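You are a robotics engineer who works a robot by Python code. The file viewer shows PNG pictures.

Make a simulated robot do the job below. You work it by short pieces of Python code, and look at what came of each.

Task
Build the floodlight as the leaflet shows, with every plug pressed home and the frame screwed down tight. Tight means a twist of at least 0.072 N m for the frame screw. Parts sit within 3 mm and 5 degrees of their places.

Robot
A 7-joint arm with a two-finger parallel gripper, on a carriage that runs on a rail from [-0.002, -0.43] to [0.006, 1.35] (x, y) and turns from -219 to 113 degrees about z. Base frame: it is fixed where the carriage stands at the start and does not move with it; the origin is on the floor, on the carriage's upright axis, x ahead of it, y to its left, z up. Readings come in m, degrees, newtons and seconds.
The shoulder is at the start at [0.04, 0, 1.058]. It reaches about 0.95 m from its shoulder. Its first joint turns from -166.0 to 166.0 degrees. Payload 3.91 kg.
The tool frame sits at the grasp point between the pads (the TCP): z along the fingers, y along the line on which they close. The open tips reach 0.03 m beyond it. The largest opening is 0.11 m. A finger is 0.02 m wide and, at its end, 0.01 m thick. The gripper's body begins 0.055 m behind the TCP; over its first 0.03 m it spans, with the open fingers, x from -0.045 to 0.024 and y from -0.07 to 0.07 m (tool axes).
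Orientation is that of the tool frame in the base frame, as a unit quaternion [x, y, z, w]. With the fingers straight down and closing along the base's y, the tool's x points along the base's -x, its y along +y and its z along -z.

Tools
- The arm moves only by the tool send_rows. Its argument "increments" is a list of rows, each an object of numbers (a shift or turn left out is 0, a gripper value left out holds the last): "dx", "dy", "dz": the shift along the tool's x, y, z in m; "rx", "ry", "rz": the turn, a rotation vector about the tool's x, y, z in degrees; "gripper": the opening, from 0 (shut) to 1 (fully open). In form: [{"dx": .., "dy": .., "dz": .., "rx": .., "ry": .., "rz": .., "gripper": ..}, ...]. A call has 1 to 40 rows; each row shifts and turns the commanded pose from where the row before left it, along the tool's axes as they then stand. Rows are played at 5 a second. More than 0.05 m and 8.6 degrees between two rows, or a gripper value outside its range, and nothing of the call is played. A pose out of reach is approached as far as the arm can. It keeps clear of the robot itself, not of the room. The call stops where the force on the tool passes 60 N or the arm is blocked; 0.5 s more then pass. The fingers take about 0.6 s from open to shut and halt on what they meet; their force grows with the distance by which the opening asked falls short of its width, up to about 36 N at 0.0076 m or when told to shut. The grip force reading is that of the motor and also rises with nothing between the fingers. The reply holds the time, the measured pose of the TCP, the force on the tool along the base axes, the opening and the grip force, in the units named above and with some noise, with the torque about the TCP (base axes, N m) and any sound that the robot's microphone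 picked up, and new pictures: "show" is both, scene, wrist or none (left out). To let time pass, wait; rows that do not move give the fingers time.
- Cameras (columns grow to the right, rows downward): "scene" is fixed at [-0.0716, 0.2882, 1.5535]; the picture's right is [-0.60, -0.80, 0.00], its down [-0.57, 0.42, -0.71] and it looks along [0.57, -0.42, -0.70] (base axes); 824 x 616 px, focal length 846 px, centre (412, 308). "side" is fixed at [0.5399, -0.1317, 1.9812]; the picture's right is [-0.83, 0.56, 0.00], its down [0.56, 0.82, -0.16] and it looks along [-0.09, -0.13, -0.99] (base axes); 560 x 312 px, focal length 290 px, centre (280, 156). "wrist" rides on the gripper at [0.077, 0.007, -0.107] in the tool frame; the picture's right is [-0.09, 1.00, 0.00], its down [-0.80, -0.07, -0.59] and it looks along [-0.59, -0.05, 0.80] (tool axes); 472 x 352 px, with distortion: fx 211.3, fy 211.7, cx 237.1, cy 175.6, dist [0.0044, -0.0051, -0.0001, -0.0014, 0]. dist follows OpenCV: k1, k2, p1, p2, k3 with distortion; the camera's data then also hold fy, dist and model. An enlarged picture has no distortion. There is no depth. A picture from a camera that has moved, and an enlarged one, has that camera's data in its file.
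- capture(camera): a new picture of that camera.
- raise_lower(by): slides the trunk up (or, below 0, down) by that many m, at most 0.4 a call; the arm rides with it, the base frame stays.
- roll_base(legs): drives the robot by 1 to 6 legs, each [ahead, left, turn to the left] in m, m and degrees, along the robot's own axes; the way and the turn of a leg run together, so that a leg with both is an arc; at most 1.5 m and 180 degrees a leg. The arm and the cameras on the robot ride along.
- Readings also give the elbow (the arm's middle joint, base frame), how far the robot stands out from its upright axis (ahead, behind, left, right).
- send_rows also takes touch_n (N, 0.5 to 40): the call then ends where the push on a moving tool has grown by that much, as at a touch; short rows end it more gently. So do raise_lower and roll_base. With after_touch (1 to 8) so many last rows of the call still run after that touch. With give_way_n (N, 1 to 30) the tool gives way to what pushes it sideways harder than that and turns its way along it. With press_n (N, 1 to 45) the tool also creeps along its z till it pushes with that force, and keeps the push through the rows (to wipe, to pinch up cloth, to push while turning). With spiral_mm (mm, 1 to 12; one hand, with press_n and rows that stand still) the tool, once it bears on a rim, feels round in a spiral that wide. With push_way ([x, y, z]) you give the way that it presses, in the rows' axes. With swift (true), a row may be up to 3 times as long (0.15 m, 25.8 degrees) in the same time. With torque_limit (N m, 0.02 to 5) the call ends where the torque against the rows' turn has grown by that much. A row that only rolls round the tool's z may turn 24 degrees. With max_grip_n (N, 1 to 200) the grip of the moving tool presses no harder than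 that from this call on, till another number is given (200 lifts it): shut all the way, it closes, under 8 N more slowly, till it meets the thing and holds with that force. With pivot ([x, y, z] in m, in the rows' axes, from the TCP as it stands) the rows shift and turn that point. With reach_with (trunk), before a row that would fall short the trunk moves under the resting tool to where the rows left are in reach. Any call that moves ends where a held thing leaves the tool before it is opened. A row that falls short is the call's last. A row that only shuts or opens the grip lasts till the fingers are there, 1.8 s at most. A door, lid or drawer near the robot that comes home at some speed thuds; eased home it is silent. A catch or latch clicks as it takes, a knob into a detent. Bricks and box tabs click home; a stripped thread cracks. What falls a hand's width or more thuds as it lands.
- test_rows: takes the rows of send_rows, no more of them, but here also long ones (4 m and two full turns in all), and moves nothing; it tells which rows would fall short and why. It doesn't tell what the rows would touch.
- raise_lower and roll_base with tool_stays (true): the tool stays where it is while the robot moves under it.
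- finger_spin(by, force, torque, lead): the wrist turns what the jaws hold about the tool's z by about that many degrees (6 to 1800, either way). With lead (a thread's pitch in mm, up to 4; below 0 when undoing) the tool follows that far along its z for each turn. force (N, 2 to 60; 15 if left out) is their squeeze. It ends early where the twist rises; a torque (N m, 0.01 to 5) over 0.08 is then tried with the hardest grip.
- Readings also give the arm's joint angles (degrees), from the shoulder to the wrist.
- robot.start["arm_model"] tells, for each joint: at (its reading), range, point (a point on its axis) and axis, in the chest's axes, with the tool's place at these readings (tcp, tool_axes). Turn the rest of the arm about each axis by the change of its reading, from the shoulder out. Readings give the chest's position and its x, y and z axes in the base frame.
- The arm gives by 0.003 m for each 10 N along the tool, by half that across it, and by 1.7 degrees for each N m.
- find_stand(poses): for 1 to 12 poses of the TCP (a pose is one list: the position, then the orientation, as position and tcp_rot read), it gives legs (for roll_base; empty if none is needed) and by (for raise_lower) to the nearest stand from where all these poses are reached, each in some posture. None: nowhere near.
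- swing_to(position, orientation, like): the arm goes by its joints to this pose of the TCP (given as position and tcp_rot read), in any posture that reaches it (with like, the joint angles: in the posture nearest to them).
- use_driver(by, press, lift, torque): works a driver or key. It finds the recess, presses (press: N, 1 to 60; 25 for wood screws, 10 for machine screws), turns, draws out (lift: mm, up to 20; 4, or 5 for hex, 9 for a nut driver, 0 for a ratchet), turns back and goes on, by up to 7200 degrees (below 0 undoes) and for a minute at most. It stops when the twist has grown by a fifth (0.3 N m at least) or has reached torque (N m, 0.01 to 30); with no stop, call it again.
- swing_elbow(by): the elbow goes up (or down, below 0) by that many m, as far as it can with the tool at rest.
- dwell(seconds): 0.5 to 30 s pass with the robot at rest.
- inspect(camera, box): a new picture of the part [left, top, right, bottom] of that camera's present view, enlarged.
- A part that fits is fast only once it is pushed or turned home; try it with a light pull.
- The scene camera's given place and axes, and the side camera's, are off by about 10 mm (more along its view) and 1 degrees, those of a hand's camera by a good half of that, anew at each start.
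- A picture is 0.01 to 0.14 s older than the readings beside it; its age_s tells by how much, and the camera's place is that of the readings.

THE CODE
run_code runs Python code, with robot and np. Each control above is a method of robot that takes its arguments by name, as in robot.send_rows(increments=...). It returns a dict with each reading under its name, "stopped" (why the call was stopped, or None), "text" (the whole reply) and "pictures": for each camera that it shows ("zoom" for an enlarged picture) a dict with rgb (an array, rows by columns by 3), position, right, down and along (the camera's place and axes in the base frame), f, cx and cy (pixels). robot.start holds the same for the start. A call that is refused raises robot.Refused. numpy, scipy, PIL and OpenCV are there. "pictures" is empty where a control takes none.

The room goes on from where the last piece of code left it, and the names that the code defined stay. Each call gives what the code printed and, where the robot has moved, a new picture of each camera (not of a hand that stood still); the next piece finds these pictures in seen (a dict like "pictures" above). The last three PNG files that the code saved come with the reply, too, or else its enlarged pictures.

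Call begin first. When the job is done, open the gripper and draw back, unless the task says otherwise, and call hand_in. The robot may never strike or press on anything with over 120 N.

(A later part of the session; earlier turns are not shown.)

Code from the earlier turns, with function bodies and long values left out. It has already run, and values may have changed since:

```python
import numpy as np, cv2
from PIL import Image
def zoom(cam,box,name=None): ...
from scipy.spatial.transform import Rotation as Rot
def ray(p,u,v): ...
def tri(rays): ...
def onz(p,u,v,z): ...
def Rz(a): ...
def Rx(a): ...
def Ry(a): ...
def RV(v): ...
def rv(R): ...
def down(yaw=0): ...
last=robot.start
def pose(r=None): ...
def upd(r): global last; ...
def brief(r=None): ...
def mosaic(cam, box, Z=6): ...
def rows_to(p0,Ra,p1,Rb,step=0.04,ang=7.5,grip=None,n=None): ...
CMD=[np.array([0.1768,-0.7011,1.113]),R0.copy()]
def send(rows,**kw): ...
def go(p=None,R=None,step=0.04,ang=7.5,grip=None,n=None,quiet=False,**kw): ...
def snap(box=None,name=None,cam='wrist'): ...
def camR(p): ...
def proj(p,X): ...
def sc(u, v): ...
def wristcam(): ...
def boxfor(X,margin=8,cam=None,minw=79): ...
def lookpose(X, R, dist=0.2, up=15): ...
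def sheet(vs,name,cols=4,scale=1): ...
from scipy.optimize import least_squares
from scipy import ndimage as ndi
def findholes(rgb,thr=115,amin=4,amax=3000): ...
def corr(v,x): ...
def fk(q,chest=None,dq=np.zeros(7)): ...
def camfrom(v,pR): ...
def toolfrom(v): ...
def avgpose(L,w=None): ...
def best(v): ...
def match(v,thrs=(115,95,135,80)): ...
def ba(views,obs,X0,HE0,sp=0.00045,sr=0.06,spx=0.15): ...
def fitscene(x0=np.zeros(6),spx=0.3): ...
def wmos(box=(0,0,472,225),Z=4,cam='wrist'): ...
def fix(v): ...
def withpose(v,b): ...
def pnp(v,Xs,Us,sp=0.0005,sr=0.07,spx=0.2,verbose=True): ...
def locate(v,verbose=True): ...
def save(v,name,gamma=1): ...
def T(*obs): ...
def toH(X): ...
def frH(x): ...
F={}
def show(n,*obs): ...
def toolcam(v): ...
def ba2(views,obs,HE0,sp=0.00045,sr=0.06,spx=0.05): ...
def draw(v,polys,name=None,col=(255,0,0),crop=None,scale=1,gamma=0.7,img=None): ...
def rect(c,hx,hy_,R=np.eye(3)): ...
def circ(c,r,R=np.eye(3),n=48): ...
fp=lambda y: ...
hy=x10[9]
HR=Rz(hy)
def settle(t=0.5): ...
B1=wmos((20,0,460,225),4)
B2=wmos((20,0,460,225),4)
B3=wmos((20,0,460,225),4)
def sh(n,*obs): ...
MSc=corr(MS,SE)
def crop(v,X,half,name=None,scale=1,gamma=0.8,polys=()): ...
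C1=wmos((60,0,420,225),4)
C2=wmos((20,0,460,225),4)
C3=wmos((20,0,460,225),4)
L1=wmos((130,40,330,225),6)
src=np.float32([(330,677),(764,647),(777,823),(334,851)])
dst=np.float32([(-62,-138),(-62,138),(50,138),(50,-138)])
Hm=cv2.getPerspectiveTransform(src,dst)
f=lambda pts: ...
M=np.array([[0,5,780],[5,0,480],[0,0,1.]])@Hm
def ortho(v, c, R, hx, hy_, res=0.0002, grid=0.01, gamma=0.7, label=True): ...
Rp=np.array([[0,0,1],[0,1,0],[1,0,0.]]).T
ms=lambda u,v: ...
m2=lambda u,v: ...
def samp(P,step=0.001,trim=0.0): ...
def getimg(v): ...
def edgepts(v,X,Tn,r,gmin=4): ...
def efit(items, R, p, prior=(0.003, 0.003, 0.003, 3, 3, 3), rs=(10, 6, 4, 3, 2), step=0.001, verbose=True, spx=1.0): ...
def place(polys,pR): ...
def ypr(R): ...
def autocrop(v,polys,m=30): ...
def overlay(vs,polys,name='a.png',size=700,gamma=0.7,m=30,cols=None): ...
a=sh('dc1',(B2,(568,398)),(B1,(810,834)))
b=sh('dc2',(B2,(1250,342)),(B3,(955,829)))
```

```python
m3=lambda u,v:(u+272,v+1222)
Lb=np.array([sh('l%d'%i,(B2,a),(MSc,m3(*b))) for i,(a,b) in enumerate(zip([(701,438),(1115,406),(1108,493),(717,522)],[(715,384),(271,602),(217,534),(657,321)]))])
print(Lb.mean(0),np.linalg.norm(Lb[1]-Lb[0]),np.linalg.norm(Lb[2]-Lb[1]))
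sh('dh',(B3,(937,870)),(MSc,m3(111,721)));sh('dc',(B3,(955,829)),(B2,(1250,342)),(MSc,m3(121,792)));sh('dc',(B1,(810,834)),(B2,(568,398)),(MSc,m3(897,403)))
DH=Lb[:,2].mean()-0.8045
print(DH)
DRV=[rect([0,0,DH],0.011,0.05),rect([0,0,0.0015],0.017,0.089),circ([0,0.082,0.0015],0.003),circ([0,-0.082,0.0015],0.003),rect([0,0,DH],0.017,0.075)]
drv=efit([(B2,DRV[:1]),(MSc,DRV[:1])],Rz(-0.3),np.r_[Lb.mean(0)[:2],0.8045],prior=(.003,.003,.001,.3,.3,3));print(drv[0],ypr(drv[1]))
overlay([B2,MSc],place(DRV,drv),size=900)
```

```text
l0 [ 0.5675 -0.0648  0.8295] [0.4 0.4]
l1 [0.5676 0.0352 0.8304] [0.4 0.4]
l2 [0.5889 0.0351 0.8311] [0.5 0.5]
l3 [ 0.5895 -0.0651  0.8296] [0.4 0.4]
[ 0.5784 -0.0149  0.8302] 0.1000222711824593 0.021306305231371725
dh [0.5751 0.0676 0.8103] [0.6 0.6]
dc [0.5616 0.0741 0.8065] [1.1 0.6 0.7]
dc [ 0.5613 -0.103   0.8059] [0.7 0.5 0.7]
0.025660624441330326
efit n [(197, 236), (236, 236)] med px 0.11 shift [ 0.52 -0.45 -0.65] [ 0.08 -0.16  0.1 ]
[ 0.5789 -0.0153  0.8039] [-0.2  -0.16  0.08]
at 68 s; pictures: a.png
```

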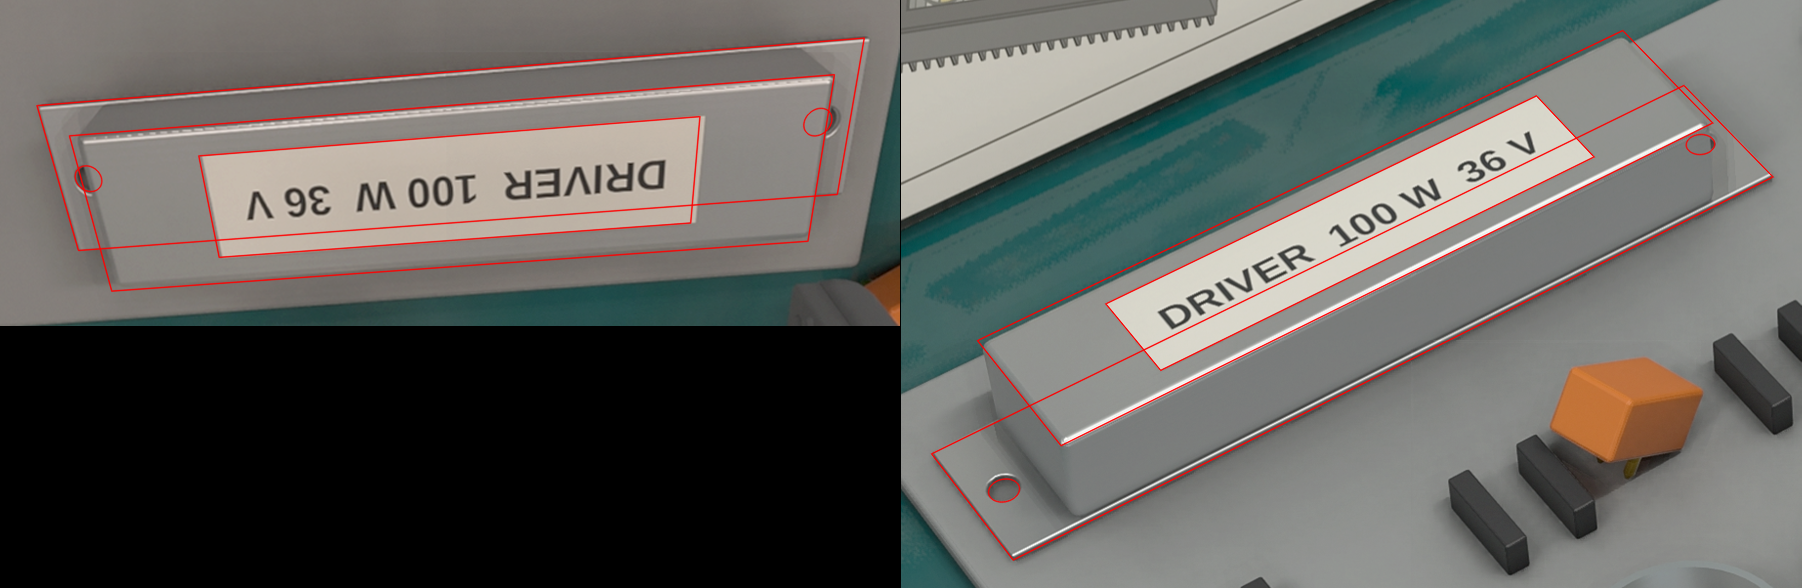

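```python
def est(cam=True):
    L=[pose(),fk(last['joint angles'],np.array(last['chest position']))];w=[1,2]
    if cam:
        c=robot.capture(camera='wrist')['pictures']['wrist'];L.append(toolfrom(c));w.append(1)
    return avgpose(L,w)
def goto(p,R=None,tol=0.0005,tolr=0.15,it=3,step=0.04,ang=7.5,grip=None,**kw):
    p=np.array(p,float);R=CMD[1] if R is None else R
    r=go(p,R,step,ang,grip,quiet=True,**kw)
    for i in range(it+1):
        if r['stopped']: print('STOP',r['stopped']);break
        settle();pe,Re=est();e=p-pe;w=rv(R@Re.T)
        if (np.abs(e).max()<tol and np.abs(w).max()<tolr) or i==it: break
        if np.abs(e).max()>0.008: print('far off!');break
        r=go(CMD[0]+e*0.9,RV(w*0.9)@CMD[1],quiet=True)
    brief();pe,Re=est(False);print('   its',i,'err mm',((pe-p)*1e3).round(1),'deg',rv(Re@R.T).round(2),'cmd off',((CMD[0]-p)*1e3).round(1))
    return r
def rel(d,w=None,step=0.02,**kw):
    return go(CMD[0]+np.array(d,float),CMD[1] if w is None else RV(w)@CMD[1],step=step,**kw)
def grip(width,n=1,**kw):
    r=send([dict(gripper=float(np.clip(width/0.11,0,1)))]+[{}]*(n-1),**kw);brief();return r
go([0.53,-0.1,0.97],down(45),quiet=True)
goto([0.579,-0.015,0.89],down(89.8),grip=0.05/0.11)
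W=wmos((150,0,330,225),4)
d=efit([(W,DRV[:1])],drv[1],drv[0],prior=(.003,.003,.0005,.2,.2,3));print(d[0],ypr(d[1]))
overlay([W],place(DRV,d),size=900)
```

```text
t 74.7 p [ 0.5803 -0.0161  0.8892] rv [ 0.25 -0.25 89.84] F [-0.1, -0.2, 0.1] M [0.0, 0.0, 0.01] w 0.05 gf 0.1 q [-17.4, 48.3, 16.2, 81.0, -14.8, 52.7, -52.4] stop None {}
   its 3 err mm [1.2 0.1 0.2] deg [0.31 0.05 0.02] cmd off [0.1 0.1 0.6]
efit n [(189, 236)] med px 0.14 shift [-0.67  0.91  0.18] [ 0.01 -0.    0.03]
[ 0.5782 -0.0144  0.804 ] [-0.17 -0.17  0.09]
at 75 s; pictures: scene, wrist, side, a.png
```

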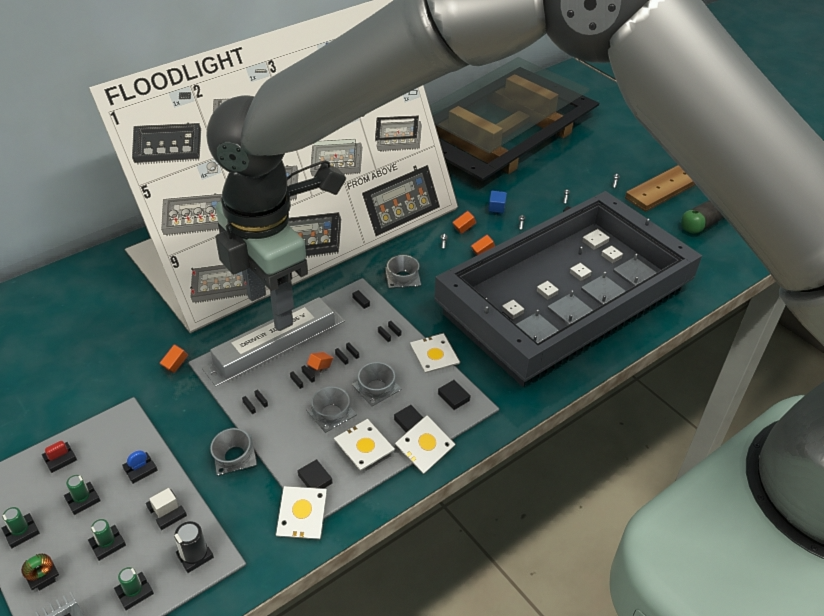

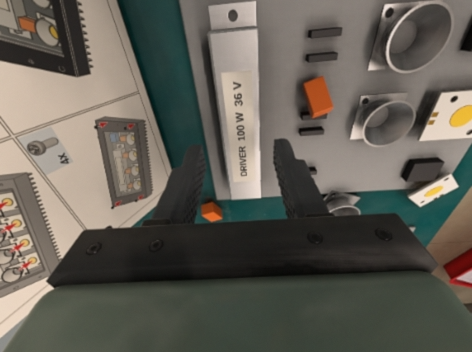

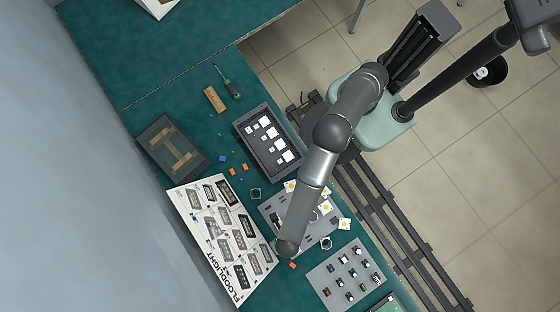

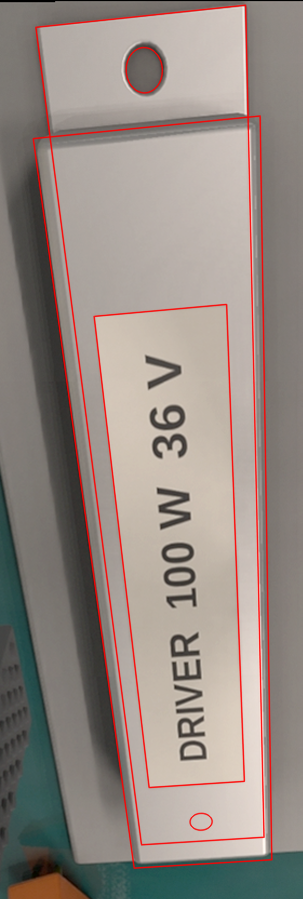

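```python
drv=d
def toolby(v,polys,pR,prior=(.003,.003,.003,.15,.15,1),verbose=False):
    # tool pose from a picture of a part at a known pose
    q=efit([(v,polys)],pR[1],pR[0],prior=prior,verbose=verbose)
    Rd=pR[1]@q[1].T; return Rd@(v['tool'][0]-q[0])+pR[0],Rd@v['tool'][1]
base=CMD[0].copy()
def probe():
    v=fix(snap([170,0,310,104])); t=toolby(v,[DRV[0],DRV[1][2:4],circ([0,-0.082,0.0015],0.0033)],drv)
    print(*[((a-base)*1e3).round(1) for a in (CMD[0],t[0],pose()[0],fk(last['joint angles'],np.array(last['chest position']))[0],toolfrom(v['raw'])[0])],rv(t[1]@CMD[1].T).round(2))
probe()
for dvec in [(0,0,0)]+[(-.0005,0,0)]*4+[(.0005,0,0)]*4+[(0,.0005,0)]*4+[(0,-.0005,0)]*4:
    rel(dvec,quiet=True);settle();probe()
```

```text
[0. 0. 0.] [ 1.3 -0.3 -0.7] [ 1.2 -1.2 -1.4] [1.1 0.7 0. ] [ 2.2 -1.3 -1.3] [ 0.25 -0.02  0.16]
[0. 0. 0.] [ 1.3 -0.3 -0.6] [ 1.2 -1.2 -1.3] [1.3 0.9 0. ] [ 2.2 -1.3 -1.3] [ 0.29 -0.06  0.15]
[-0.5  0.   0. ] [ 0.5  0.3 -0.7] [ 0.6  0.3 -0.8] [-0.2  1.5  0. ] [ 0.3 -0.  -1. ] [0.24 0.01 0.19]
[-1.  0.  0.] [-0.1 -0.5 -0.6] [-1.  0. -1.] [-0.5  0.4  0. ] [ 0.1 -1.2 -0.6] [ 0.25 -0.01  0.15]
[-1.5  0.   0. ] [-0.8  0.1 -0.6] [-1.3  0.2 -1. ] [-1.3  1.3 -0.5] [ 0.1 -0.4 -1.2] [0.26 0.01 0.13]
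[-2.  0.  0.] [-0.8  0.1 -0.6] [-1.3  0.2 -1.1] [-1.3  1.3 -0.5] [ 0.1 -0.4 -1.2] [0.26 0.01 0.14]
[-1.5  0.   0. ] [-0.8  0.1 -0.6] [-1.3  0.2 -1. ] [-1.3  1.3 -0.5] [ 0.1 -0.4 -1.2] [0.26 0.01 0.14]
[-1.  0.  0.] [-0.3  0.9 -0.6] [-0.6  1.3 -0.7] [-1.1  2.4 -0.5] [-0.7  1.4 -1.1] [0.26 0.02 0.2 ]
[-0.5  0.   0. ] [ 0.5  0.3 -0.7] [ 1.6  0.4 -0.3] [ 0.4  1.4 -0.5] [ 0.9  0.4 -1.1] [ 0.23 -0.02  0.17]
[0. 0. 0.] [ 0.5  0.3 -0.6] [ 1.6  0.4 -0.3] [0.6 1.5 0.6] [ 0.8  0.4 -1. ] [ 0.25 -0.06  0.15]
[0.  0.5 0. ] [ 0.5  0.3 -0.6] [ 1.6  0.4 -0.3] [0.6 1.5 0.6] [ 0.8  0.4 -1. ] [ 0.25 -0.06  0.16]
[0. 1. 0.] [ 1.1  1.2 -0.8] [ 1.1  1.9 -0.4] [ 0.6  2.5 -0.5] [ 3.   0.6 -1. ] [ 0.22 -0.01  0.16]
[0.  1.5 0. ] [ 0.4  1.9 -1.5] [ 1.1  2.2 -0.9] [0.2 2.3 0. ] [ 0.8  2.  -0.9] [ 0.22 -0.03  0.15]
[0. 2. 0.] [ 0.4  1.9 -1.5] [ 1.1  2.2 -0.9] [0.2 2.3 0. ] [ 0.8  2.  -1. ] [ 0.22 -0.03  0.16]
[0.  1.5 0. ] [ 0.4  1.9 -1.5] [ 1.1  2.2 -0.9] [0.2 2.3 0. ] [ 0.8  2.  -1. ] [ 0.22 -0.03  0.15]
[0. 1. 0.] [ 1.1  1.1 -0.8] [ 0.3  2.  -1.1] [ 0.6  2.5 -0.5] [ 1.5  1.5 -0.4] [ 0.22 -0.01  0.17]
[0.  0.5 0. ] [ 1.1  1.2 -0.8] [ 0.3  2.  -1. ] [ 0.6  2.5 -0.5] [ 1.5  1.5 -0.4] [ 0.22 -0.01  0.17]
[0. 0. 0.] [ 1.1  1.1 -0.8] [ 0.3  2.  -1. ] [ 0.6  2.5 -0.5] [ 1.5  1.5 -0.4] [ 0.22 -0.01  0.17]
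at 89 s; pictures: scene, wrist, side, 317_zoom.png, 320_zoom.png, 323_zoom.png
```

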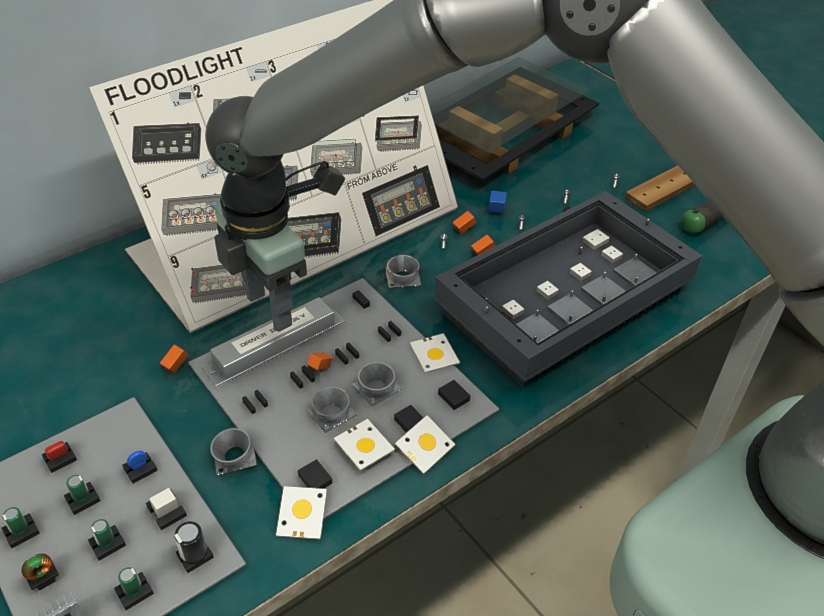

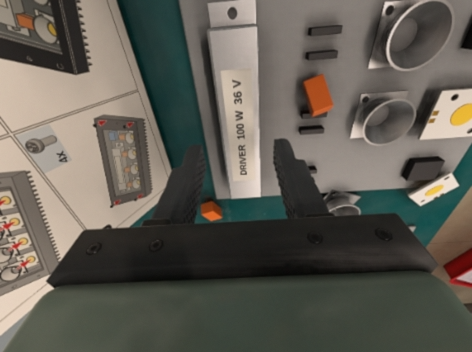

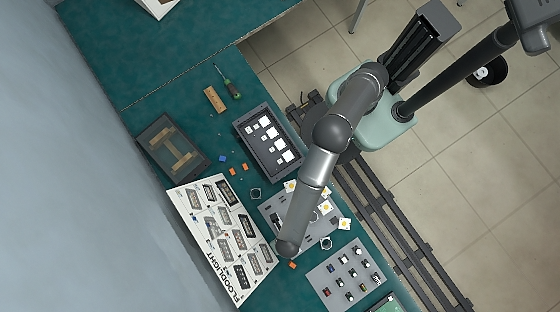

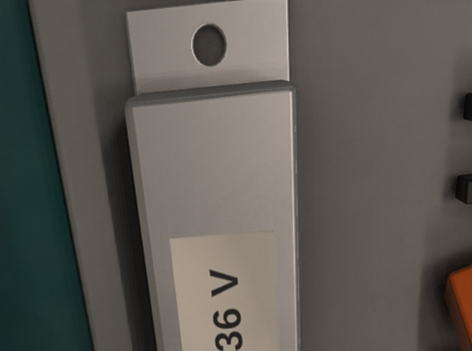

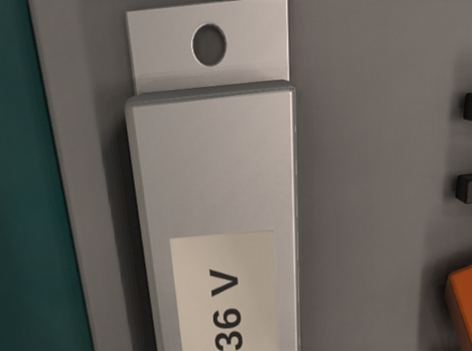

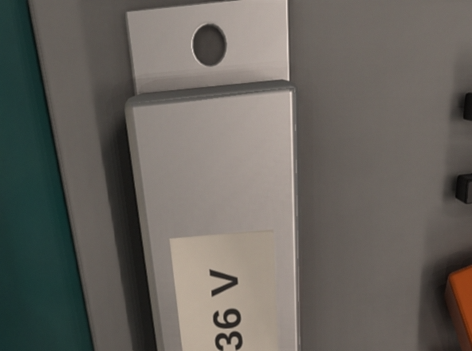

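```python
goto([drv[0][0],drv[0][1],0.8455],down(89.8),step=0.015,it=1,touch_n=6)
if not last['stopped']:
    grip(0.0,2,max_grip_n=200)
    rel([0,0,0.02],step=0.005); settle(1); print(last['mean force'])
```

```text
t 93.0 p [ 0.5787 -0.0152  0.8448] rv [ 0.    0.25 89.68] F [0.2, -0.3, 0.2] M [0.01, 0.01, 0.01] w 0.05 gf 0.1 q [-18.2, 52.4, 15.1, 81.1, -15.9, 48.9, -51.5] stop None {}
   its 1 err mm [ 1.  -0.3 -0.2] deg [-0.15  0.24 -0.1 ] cmd off [-0.8 -0.8  0.4]
t 93.7 p [ 0.5782 -0.015   0.8456] rv [-0.13  0.38 89.84] F [-0.7, 0.1, 1.3] M [-0.43, 0.08, -0.06] w 0.0338 gf 36.1 q [-18.5, 52.2, 14.9, 81.4, -16.1, 48.7, -51.3] stop None {}
t 94.9 p [ 0.5791 -0.0135  0.866 ] rv [-0.13  0.38 89.84] F [0.0, -0.4, -2.1] M [-0.01, 0.0, -0.02] w 0.0338 gf 36.6 q [-18.2, 50.4, 15.4, 81.3, -15.7, 50.7, -51.5] stop None {}
   err mm [1.7 1.7 0.1] deg [-0.06  0.18  0.09]
[0.15, -0.01, -2.52]
at 96 s; pictures: scene, wrist, side
```

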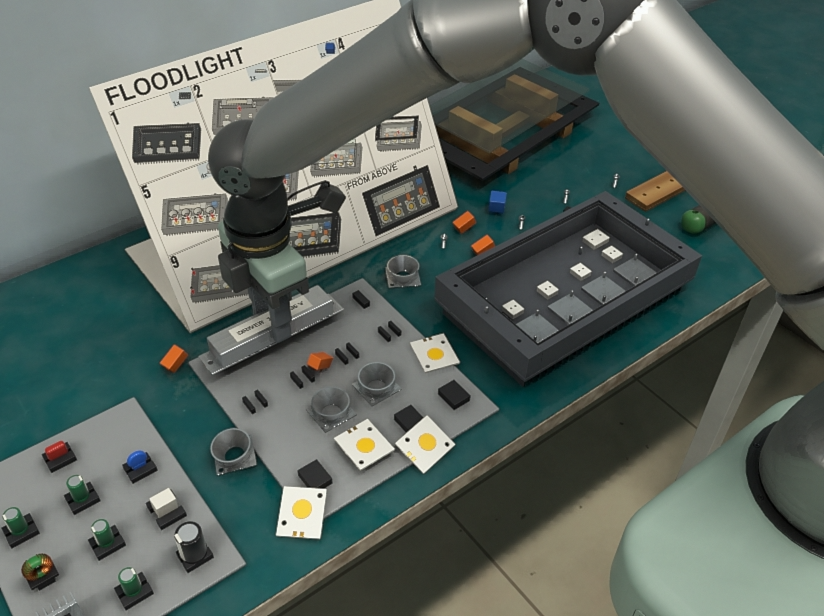

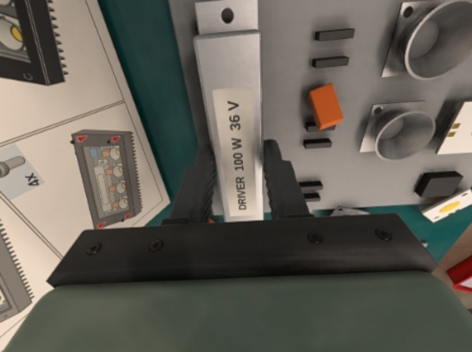

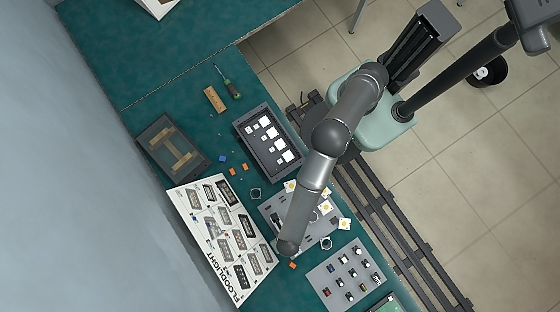

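```python
def inv(a): return -a[1].T@a[0],a[1].T
def mul(a,b): return a[0]+a[1]@b[0],a[1]@b[1]
def mmH(u,v,z): return frH([u*1e-3,v*1e-3,z])
go([0.579,-0.015,0.95],quiet=True)
go(mmH(29,24,0.95),down(90+hy),step=0.025,quiet=True)
goto(mmH(29,24,0.915),down(90+hy),step=0.015,it=1)
W=locate(wmos((150,0,400,225),4))
ih0=mul(inv((np.array([0.5785,-0.015,0.8452]),down(89.8))),drv)
DRVfit=[DRV[0],np.array([[.017,-.076,.0015],[.017,-.089,.0015],[-.017,-.089,.0015],[-.017,-.076,.0015]]),circ([0,-0.082,0.0015],0.0033)]
g=mul(W['tool'],ih0)
d=efit([(W,DRVfit)],g[1],g[0],prior=(.001,.002,.001,1,1,1));ih=mul(inv(W['tool']),d);print(ih[0],rv(ih[1]@ih0[1].T), toH(d[0]),ypr(HR.T@d[1]))
draw(W,place(DRV,d)+[mmH(29,-58,0.839)[None]],'a.png');
V=wmos((440,200,640,330),6,'scene');draw(V,place(DRV,d)+[mmH(29,-58,0.839)[None],mmH(29,106,0.839)[None]],'b.png');
```

```text
t 101.7 p [ 0.4647 -0.3274  0.9154] rv [ 0.   -0.25 89.84] F [1.0, -0.4, -1.9] M [0.01, 0.02, 0.01] w 0.0338 gf 35.8 q [17.1, 24.2, 15.3, 121.2, -10.6, 35.7, -84.3] stop None {}
   its 0 err mm [0.4 0.1 0.1] deg [ 0.08 -0.14  0.07] cmd off [-0. -0.  0.]
pnp n 4 dev mm [-0.3  -0.38 -0.41] deg [-0.02  0.   -0.02] rms px 0.02
efit n [(267, 338)] med px 0.22 shift [ 0.21 -0.12  0.43] [ 0.   -0.01 -0.1 ]
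[-0.0004  0.      0.0407] [ 0.0058 -0.002   0.1021] [0.0291 0.0241 0.8737] [-0.01 -0.29  0.16]
at 102 s; pictures: scene, wrist, side, a.png, b.png
```

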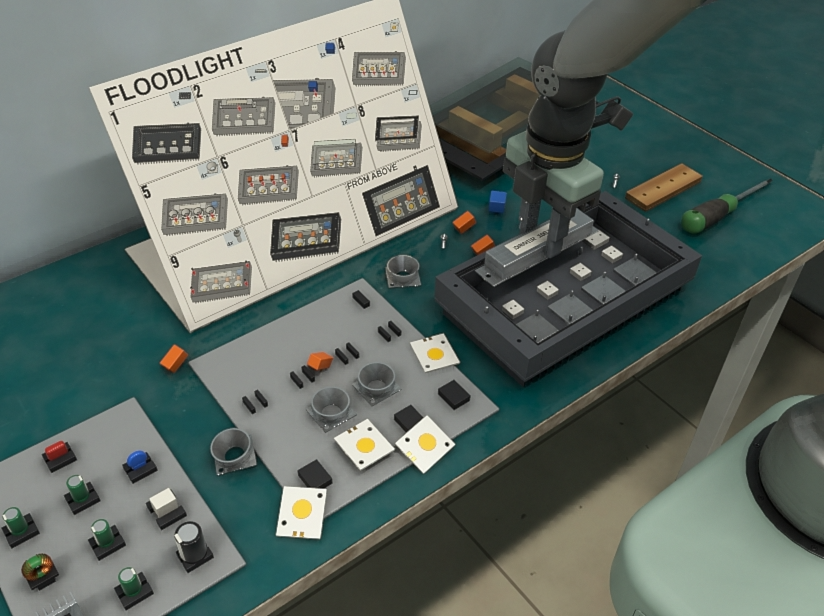

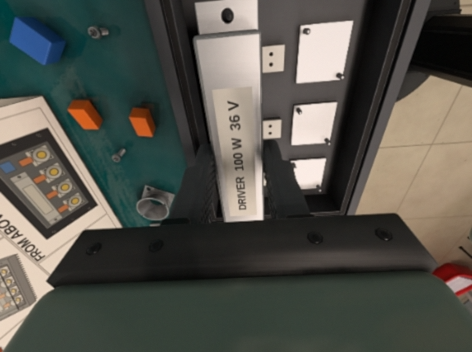

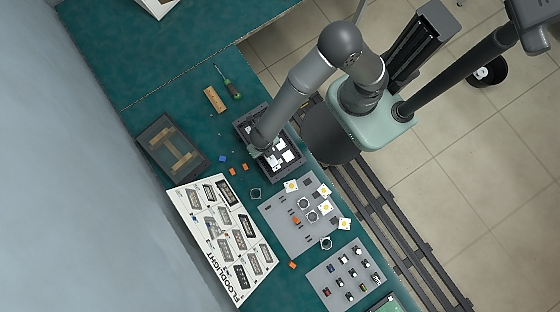

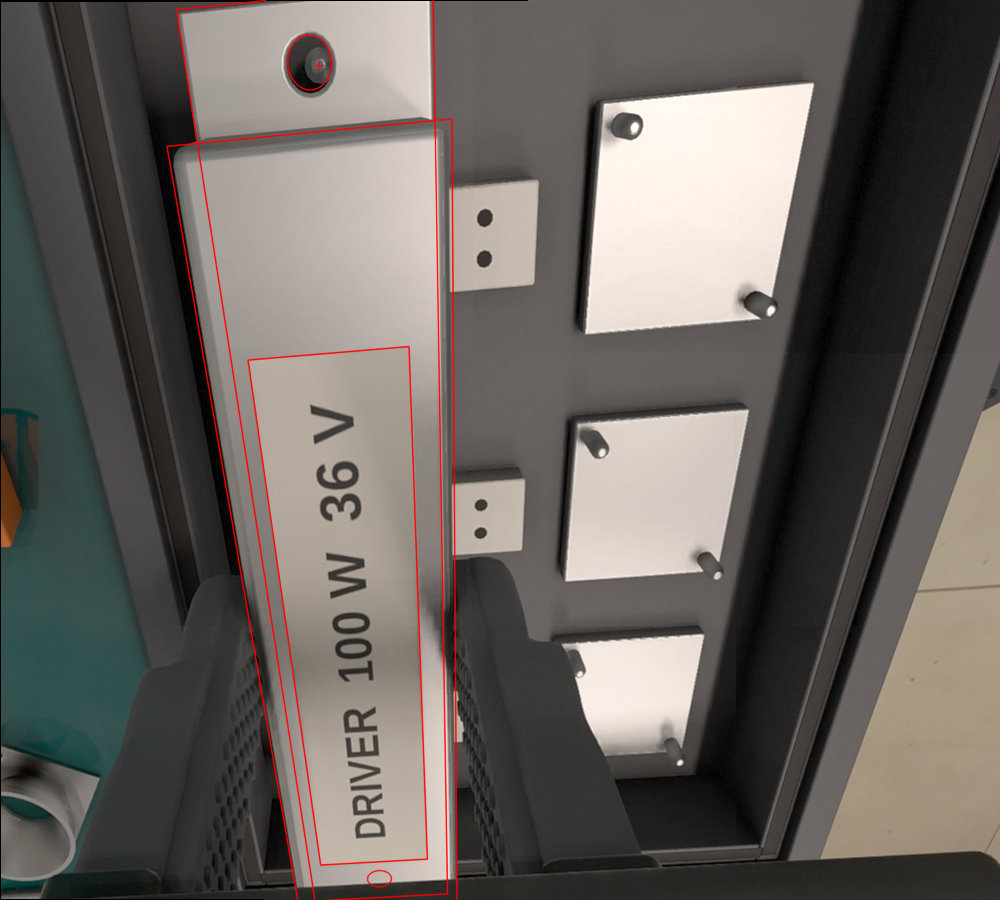

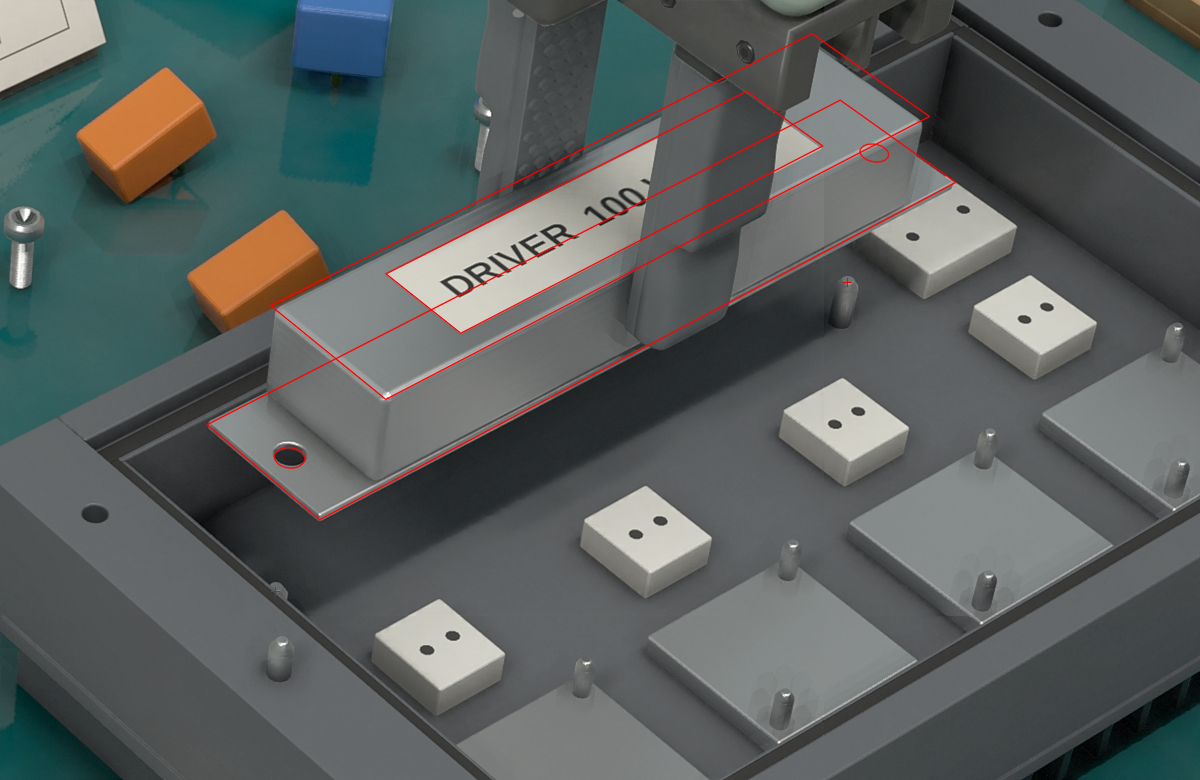

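```python
rel([0,0,-0.031],step=0.006,touch_n=4);settle()
def wview(box,loc=True):
    v=fix(snap(box)); return locate(v) if loc else v
W=locate(wmos((190,0,350,160),3))
d=mul(W['tool'],ih);print(toH(d[0]),ypr(HR.T@d[1]))
e=mmH(29,24,0)-d[0];e[2]=0
if np.abs(e).max()<0.0012 and not last['stopped']:
    rel(e+[0,0,-0.018],step=0.002,touch_n=5); settle(); print(last['mean force'])
    W=locate(wmos((190,0,350,160),3))
    d=mul(W['tool'],ih);print(toH(d[0]),ypr(HR.T@d[1]))
draw(W,place(DRV,d),'a.png');
```

```text
t 103.5 p [ 0.4639 -0.3277  0.8844] rv [ 0.   -0.25 89.84] F [0.7, -0.7, -1.9] M [-0.02, -0.01, -0.01] w 0.0338 gf 35.5 q [15.9, 28.0, 13.9, 121.8, -12.5, 31.4, -82.7] stop None {}
   err mm [ 0.3 -0.   0.4] deg [ 0.16 -0.16  0.07]
pnp n 2 dev mm [ 0.22  0.23 -0.06] deg [ 0. -0.  0.] rms px 0.04
[0.0294 0.0243 0.8431] [-0.05 -0.29  0.16]
t 106.6 p [ 0.4634 -0.3284  0.867 ] rv [-0.38  0.25 89.84] F [-0.4, -0.6, -3.3] M [-0.02, -0.05, 0.0] w 0.0338 gf 36.3 q [14.6, 29.9, 12.8, 122.0, -13.7, 29.4, -81.3] stop stopped in row 10: the force on the tool changed by as much as was asked; the commanded pose now lies on the row's line, as far along as the tool got {}
   err mm [ 0.2 -0.5  1. ] deg [-0.41 -0.08  0.07]
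[-0.37, -0.34, -1.99]
pnp n 2 dev mm [ 0.13 -0.03  0.11] deg [-0. -0.  0.] rms px 0.06
[0.0293 0.0246 0.8276] [-0.08 -0.16 -0.31]
at 107 s; pictures: scene, wrist, side, a.png
```

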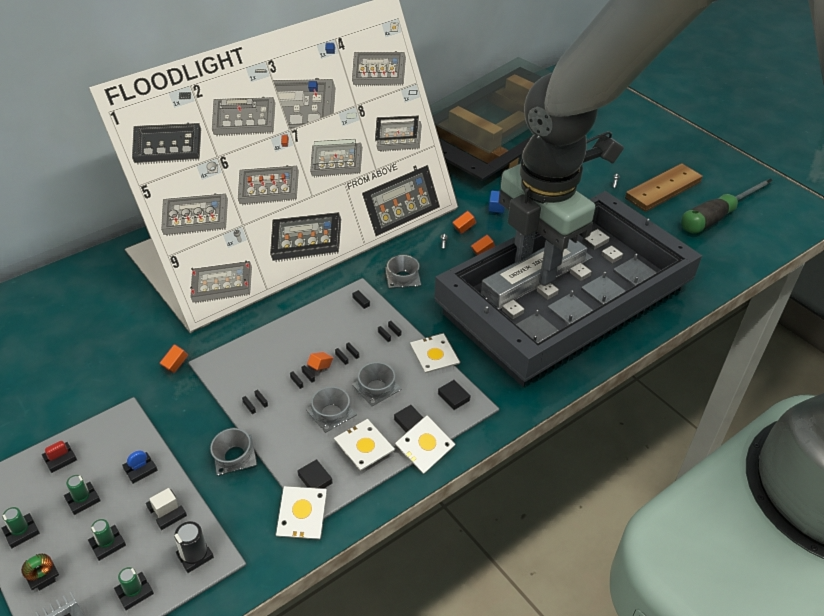

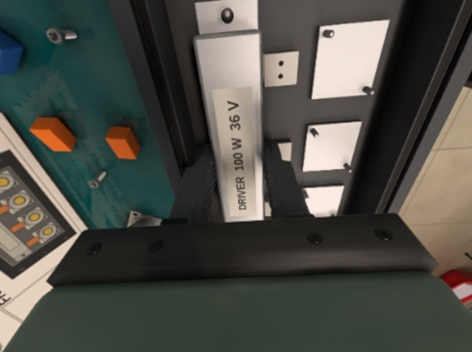

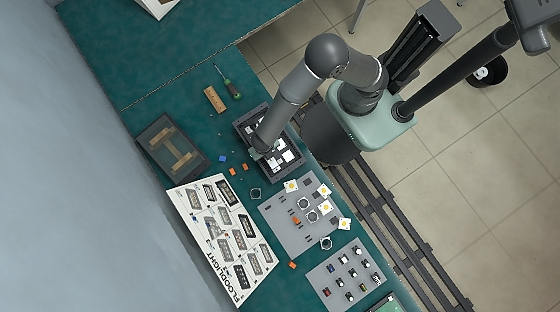

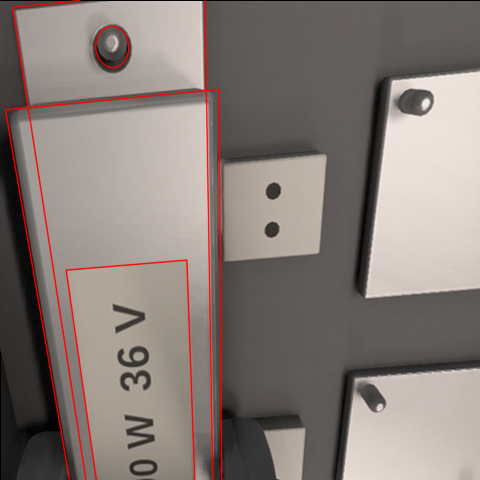

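```python
grip(0.039,2)
rel([0,0,0.06],step=0.01,touch_n=6)
grip(0.06); settle()
W=locate(wmos((130,0,400,225),4))
d=efit([(W,DRVfit)],HR,mmH(29,24,0.827),prior=(.002,.002,.002,1,1,1));print(toH(d[0]),ypr(HR.T@d[1]))
draw(W,place(DRV,d),'a.png');
```

```text
t 108.6 p [ 0.4635 -0.3289  0.8669] rv [ 0.    0.   89.68] F [-0.7, 0.7, 0.5] M [0.0, 0.01, 0.01] w 0.0395 gf 0.0 q [15.2, 30.0, 13.2, 121.9, -13.3, 29.5, -81.9] stop None {}
t 111.4 p [ 0.4634 -0.3298  0.9301] rv [ 0.   -0.13 89.68] F [-0.3, -0.2, 0.2] M [0.02, 0.01, -0.01] w 0.0395 gf 0.1 q [18.0, 22.6, 16.2, 120.8, -9.9, 37.9, -84.9] stop None {}
   err mm [ 0.  -1.4  3.1] deg [ 0.49 -0.   -0.16]
t 111.9 p [ 0.4635 -0.3299  0.9302] rv [ 0.   -0.13 89.68] F [0.6, -0.7, 0.1] M [0.01, 0.01, 0.04] w 0.0594 gf 0.2 q [18.0, 22.6, 16.2, 120.8, -9.9, 37.9, -84.9] stop None {}
pnp n 6 dev mm [ 0.34  0.1  -0.05] deg [ 0.02 -0.01  0.03] rms px 0.03
efit n [(308, 338)] med px 0.21 shift [0.44 0.77 0.34] [ 0.21 -0.06  0.03]
[0.0294 0.0248 0.8273] [ 0.03 -0.06  0.21]
at 112 s; pictures: scene, wrist, side, a.png
```

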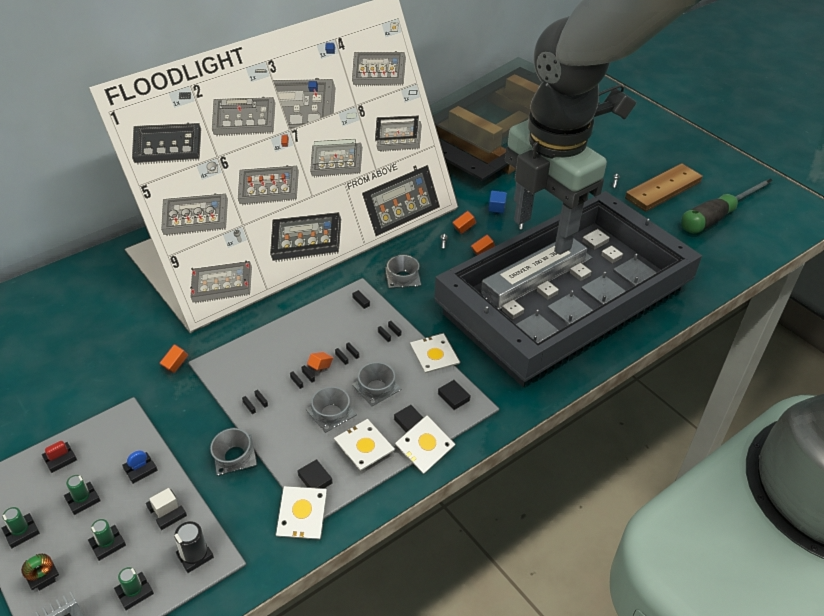

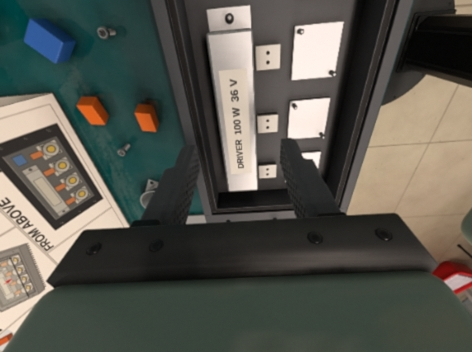

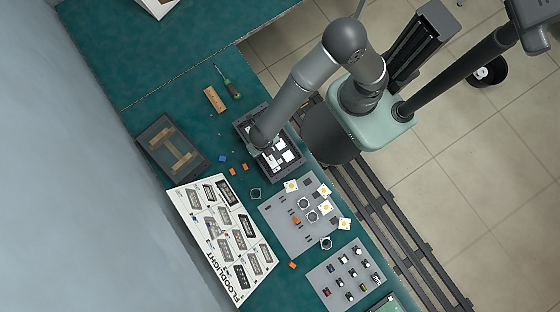

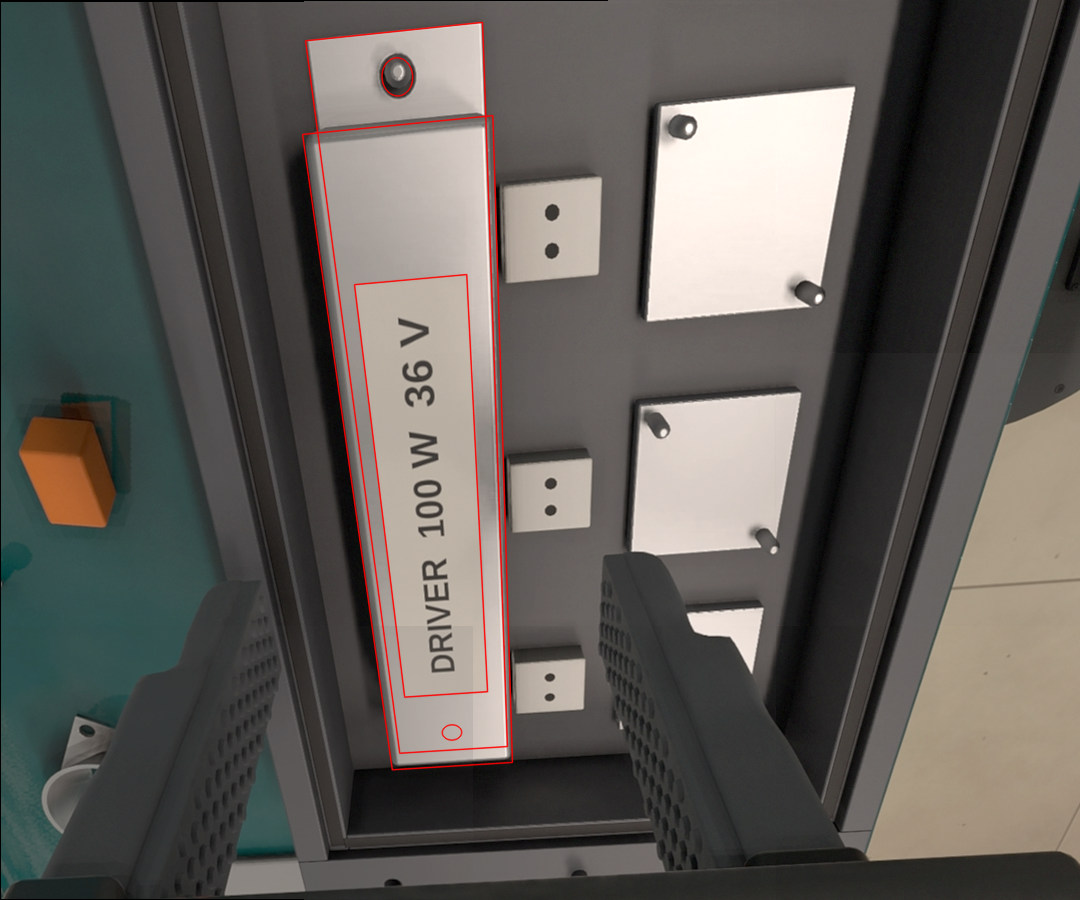

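```python
from scipy.spatial import ConvexHull
def rebase():
    settle();CMD[:]=list(est());
rebase()
def score(rgb,kind):
    a=rgb.astype(np.float32)
    if kind=='blue': return (a[...,2]-np.maximum(a[...,1],a[...,0]))/(a[...,2]+12)
    return (a[...,0]-np.maximum(a[...,1],a[...,2]))/(a[...,0]+12)
def contour(v,kind,X,rad=0.03,thr=None):
    u=proj(v,X)[0];r=int(v['f']*rad/np.linalg.norm(np.array(X)-v['position']))+5
    H,W=v['rgb'].shape[:2];x0,y0=int(max(0,u[0]-r)),int(max(0,u[1]-r));x1,y1=int(min(W,u[0]+r)),int(min(H,u[1]+r))
    a=v['rgb'][y0:y1,x0:x1];a=cv2.resize(cv2.GaussianBlur(a,(0,0),0.7),None,fx=3,fy=3,interpolation=cv2.INTER_CUBIC)
    m=(score(a,kind)>(thr or {'blue':0.17,'orange':0.25}[kind])).astype(np.uint8)
    m=cv2.morphologyEx(m,cv2.MORPH_OPEN,np.ones((13,13),np.uint8))
    lab,n=ndi.label(m);c=((u-[x0,y0])*3).astype(int)
    sz=ndi.sum(m,lab,range(1,n+1));cm=np.array(ndi.center_of_mass(m,lab,range(1,n+1)))[:,::-1]
    k=np.argmax(sz/(1+(np.linalg.norm(cm-c,axis=1)/(0.6*r))**4))+1
    cs,_=cv2.findContours((lab==k).astype(np.uint8),cv2.RETR_EXTERNAL,cv2.CHAIN_APPROX_NONE)
    P=max(cs,key=len)[::9,0].astype(float);P=(P+.5)/3-.5+[x0,y0]
    return P[(P[:,0]>3)&(P[:,1]>3)&(P[:,0]<W-4)&(P[:,1]<H-4)]
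SG=np.array([[a,b,c] for a in(-1,1) for b in(-1,1) for c in(-1,1)],float)
ANG=np.linspace(0,2*np.pi,360,endpoint=False)
def sildist(v,P,p,R,h,rr=0.001):
    C=(SG*(np.array(h)-rr))@R.T+p;uv=proj(v,C);rad=rr*v['f']/((p-v['position'])@v['along'])
    hull=uv[ConvexHull(uv).vertices];a=hull;b=np.roll(hull,-1,0);d=b-a;L=np.linalg.norm(d,axis=1)
    t=np.clip(((P[:,None]-a)*d).sum(2)/L**2,0,1);dist=np.linalg.norm(P[:,None]-a-t[...,None]*d,axis=2).min(1)
    ins=((d[:,0]*(P[:,None,1]-a[:,1])-d[:,1]*(P[:,None,0]-a[:,0]))>=0).all(1)
    return np.where(ins,-dist,dist)-rad
def boxfit(items,p,R,h,prior=(.005,.005,.005,15,15,15),hprior=1e-6,verbose=True,vshift=0.0004):
    p=np.array(p,float);h=np.array(h,float);n=len(items);pr=np.r_[prior,[hprior]*3,[vshift]*3*n]
    def un(x): return p+R@x[:3],R@RV(x[3:6]),h+x[6:9]
    def res(x):
        a,b,c=un(x);return np.concatenate([sildist(v,P,a+x[9+3*i:12+3*i],b,c) for i,(v,P) in enumerate(items)])
    x=np.zeros(9+3*n);w=np.ones(len(res(x)))
    for sc_ in (12,6,3,2,1,1,0.7,0.7):
        e=res(x);w=1/np.sqrt(1+(e/np.where(e<0,sc_,2*sc_))**2)
        x=least_squares(lambda x:np.r_[res(x)*w,3*x/pr],x,x_scale=np.minimum(pr,np.r_[[1e-3]*3,[1]*3,[1e-3]*(3+3*n)])).x
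    a,b,c=un(x)
    if verbose: print('boxfit p',a,'ypr',ypr(b),'size',(c*2e3).round(2),'med',np.median(abs(res(x))).round(2),'vshift',(x[9:]*1e3).round(1))
    return a,b,c
def boxlines(h):
    x,y,z=h;return [rect([0,0,z],x,y),rect([0,0,-z],x,y)]+[np.array([[a*x,b*y,-z],[a*x,b*y,z]]) for a in(-1,1) for b in(-1,1)]
Xb=np.array([0.622,-0.408,0.818])
it=[(v,contour(v,'blue',Xb)) for v in(C1,C2,MSc)]
bl=boxfit(it,Xb,Rz(45),[.011,.013,.009],hprior=0.003)
overlay([C1,C2,MSc],place(boxlines(bl[2]),bl),size=500,cols=3)
```

```text
boxfit p [ 0.621  -0.4068  0.8155] ypr [42.65  0.05 -2.39] size [21.99 26.01 21.49] med 0.4 vshift [ 0.3 -0.3  0.1 -0.1  0.2  0.1 -0.1  0.1 -0.2]
at 113 s; pictures: scene, wrist, side, a.png
```

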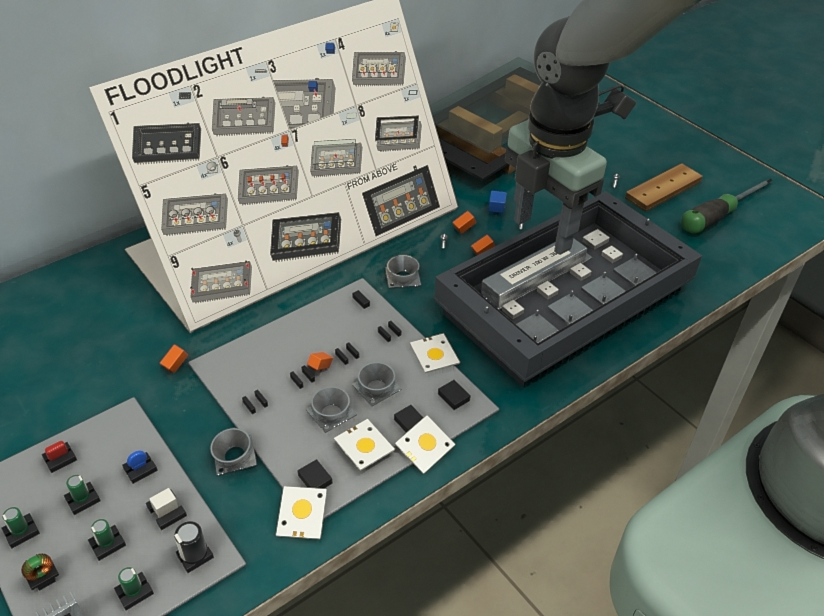

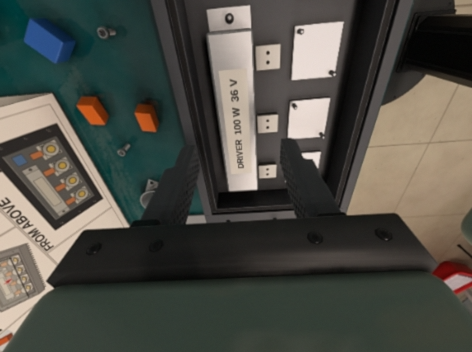

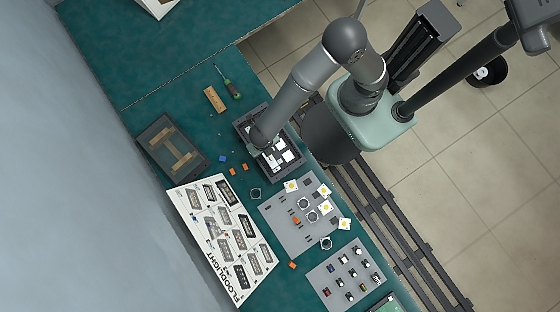

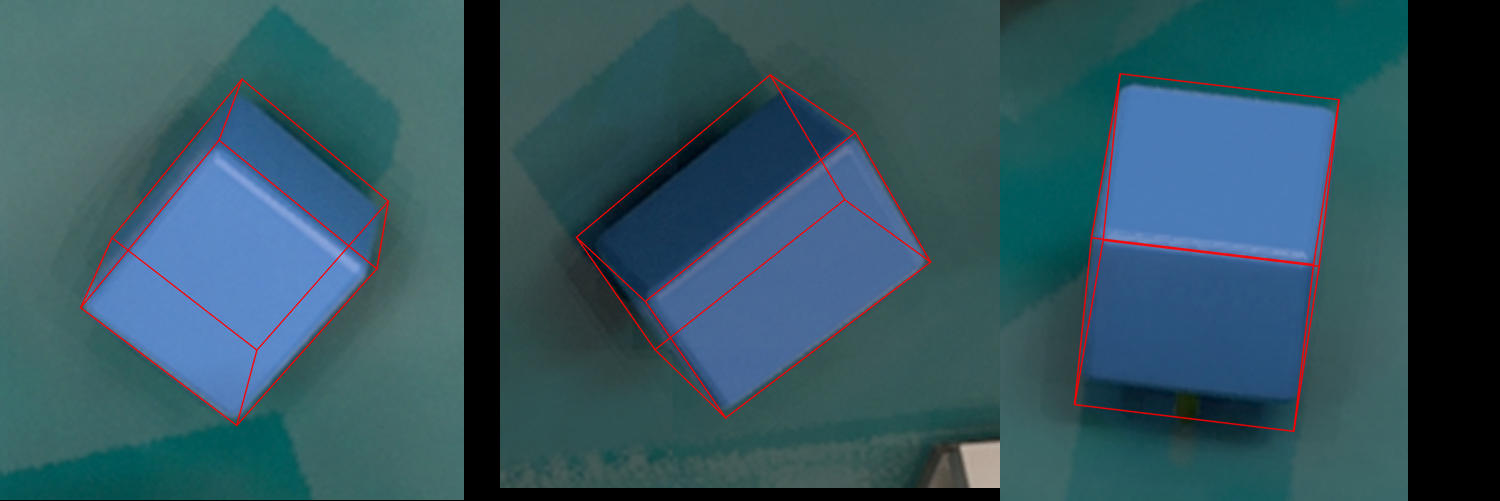

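```python
def refine(v,P,r=4):
    c=P.mean(0);t=np.roll(P,-3,0)-np.roll(P,3,0);t/=np.linalg.norm(t,axis=1)[:,None]+1e-9;n=np.c_[-t[:,1],t[:,0]]
    n*=np.sign(((P-c)*n).sum(1))[:,None]
    s=np.arange(-r-2,r,0.25);img=getimg(v);prof=0
    for k in(-2,0,2):
        q=(P[:,None]+s[None,:,None]*n[:,None]+k*t[:,None]).astype(np.float32)
        prof=prof+cv2.remap(img,q[...,0],q[...,1],cv2.INTER_CUBIC,borderMode=cv2.BORDER_REPLICATE)/3
    g=np.linalg.norm(prof[:,4:]-prof[:,:-4],axis=2);s=s[2:-2]
    return P+n*s[np.argmax(g,1)][:,None]
def cont(v,kind,X,**k): return refine(v,contour(v,kind,X,**k))
it=[(v,cont(v,'blue',Xb)) for v in(C1,C2,MSc,W)]
bl=boxfit(it,Xb,Rz(43),[.011,.013,.009],hprior=0.003) if False else boxfit(it[:3],Xb,Rz(43),[.011,.013,.009],hprior=0.003)
overlay([C1,C2,MSc],place(boxlines(bl[2]),bl),size=500,cols=3)
Xo=np.array([0.620,-0.344,0.812])
o1=boxfit([(v,cont(v,'orange',Xo)) for v in(C1,C2,MSc,L1)],Xo,Rz(-90)@Ry(-25),[.0135,.008,.009],hprior=0.003)
overlay([C1,C2,MSc,L1],place(boxlines(o1[2]),o1),'b.png',size=450,cols=4)
```

```text
Traceback (most recent call last):
  File "code37", line 12, in <module>
    it=[(v,cont(v,'blue',Xb)) for v in(C1,C2,MSc,W)]
           ~~~~^^^^^^^^^^^^^
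  File "code37", line 11, in cont
    def cont(v,kind,X,**k): return refine(v,contour(v,kind,X,**k))
                                            ~~~~~~~^^^^^^^^^^^^^^
  File "code36", line 17, in contour
    sz=ndi.sum(m,lab,range(1,n+1));cm=np.array(ndi.center_of_mass(m,lab,range(1,n+1)))[:,::-1]
                                      ~~~~~~~~~~~~~~~~~~~~~~~~~~~~~~~~~~~~~~~~~~~~~~~~^^^^^^^^
IndexError: too many indices for array: array is 1-dimensional, but 2 were indexed
at 113 s; pictures: none, as the robot has not moved
```

```python
it=[(v,cont(v,'blue',Xb)) for v in(C1,C2,MSc)]
bl=boxfit(it,Xb,Rz(43),[.011,.013,.009],hprior=0.003)
overlay([C1,C2,MSc],place(boxlines(bl[2]),bl),size=500,cols=3)
Xo=np.array([0.620,-0.344,0.812])
o1=boxfit([(v,cont(v,'orange',Xo)) for v in(C1,C2,MSc,L1)],Xo,Rz(-90)@Ry(-25),[.0135,.008,.009],hprior=0.003)
overlay([C1,C2,MSc,L1],place(boxlines(o1[2]),o1),'b.png',size=450,cols=4)
```

```text
boxfit p [ 0.621  -0.4068  0.8154] ypr [42.16 -0.01 -3.03] size [21.7  25.3  22.19] med 0.47 vshift [ 0.3 -0.5  0.2 -0.1  0.3  0.1 -0.2  0.2 -0.3]
boxfit p [ 0.6172 -0.3425  0.8121] ypr [-95.31 -21.39  -1.28] size [27.07 15.8  14.2 ] med 0.3 vshift [-0.1 -0.3 -0.  -0.2  0.1  0.  -0.1 -0.  -0.1  0.4  0.3  0.2]
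at 113 s; pictures: a.png, b.png
```

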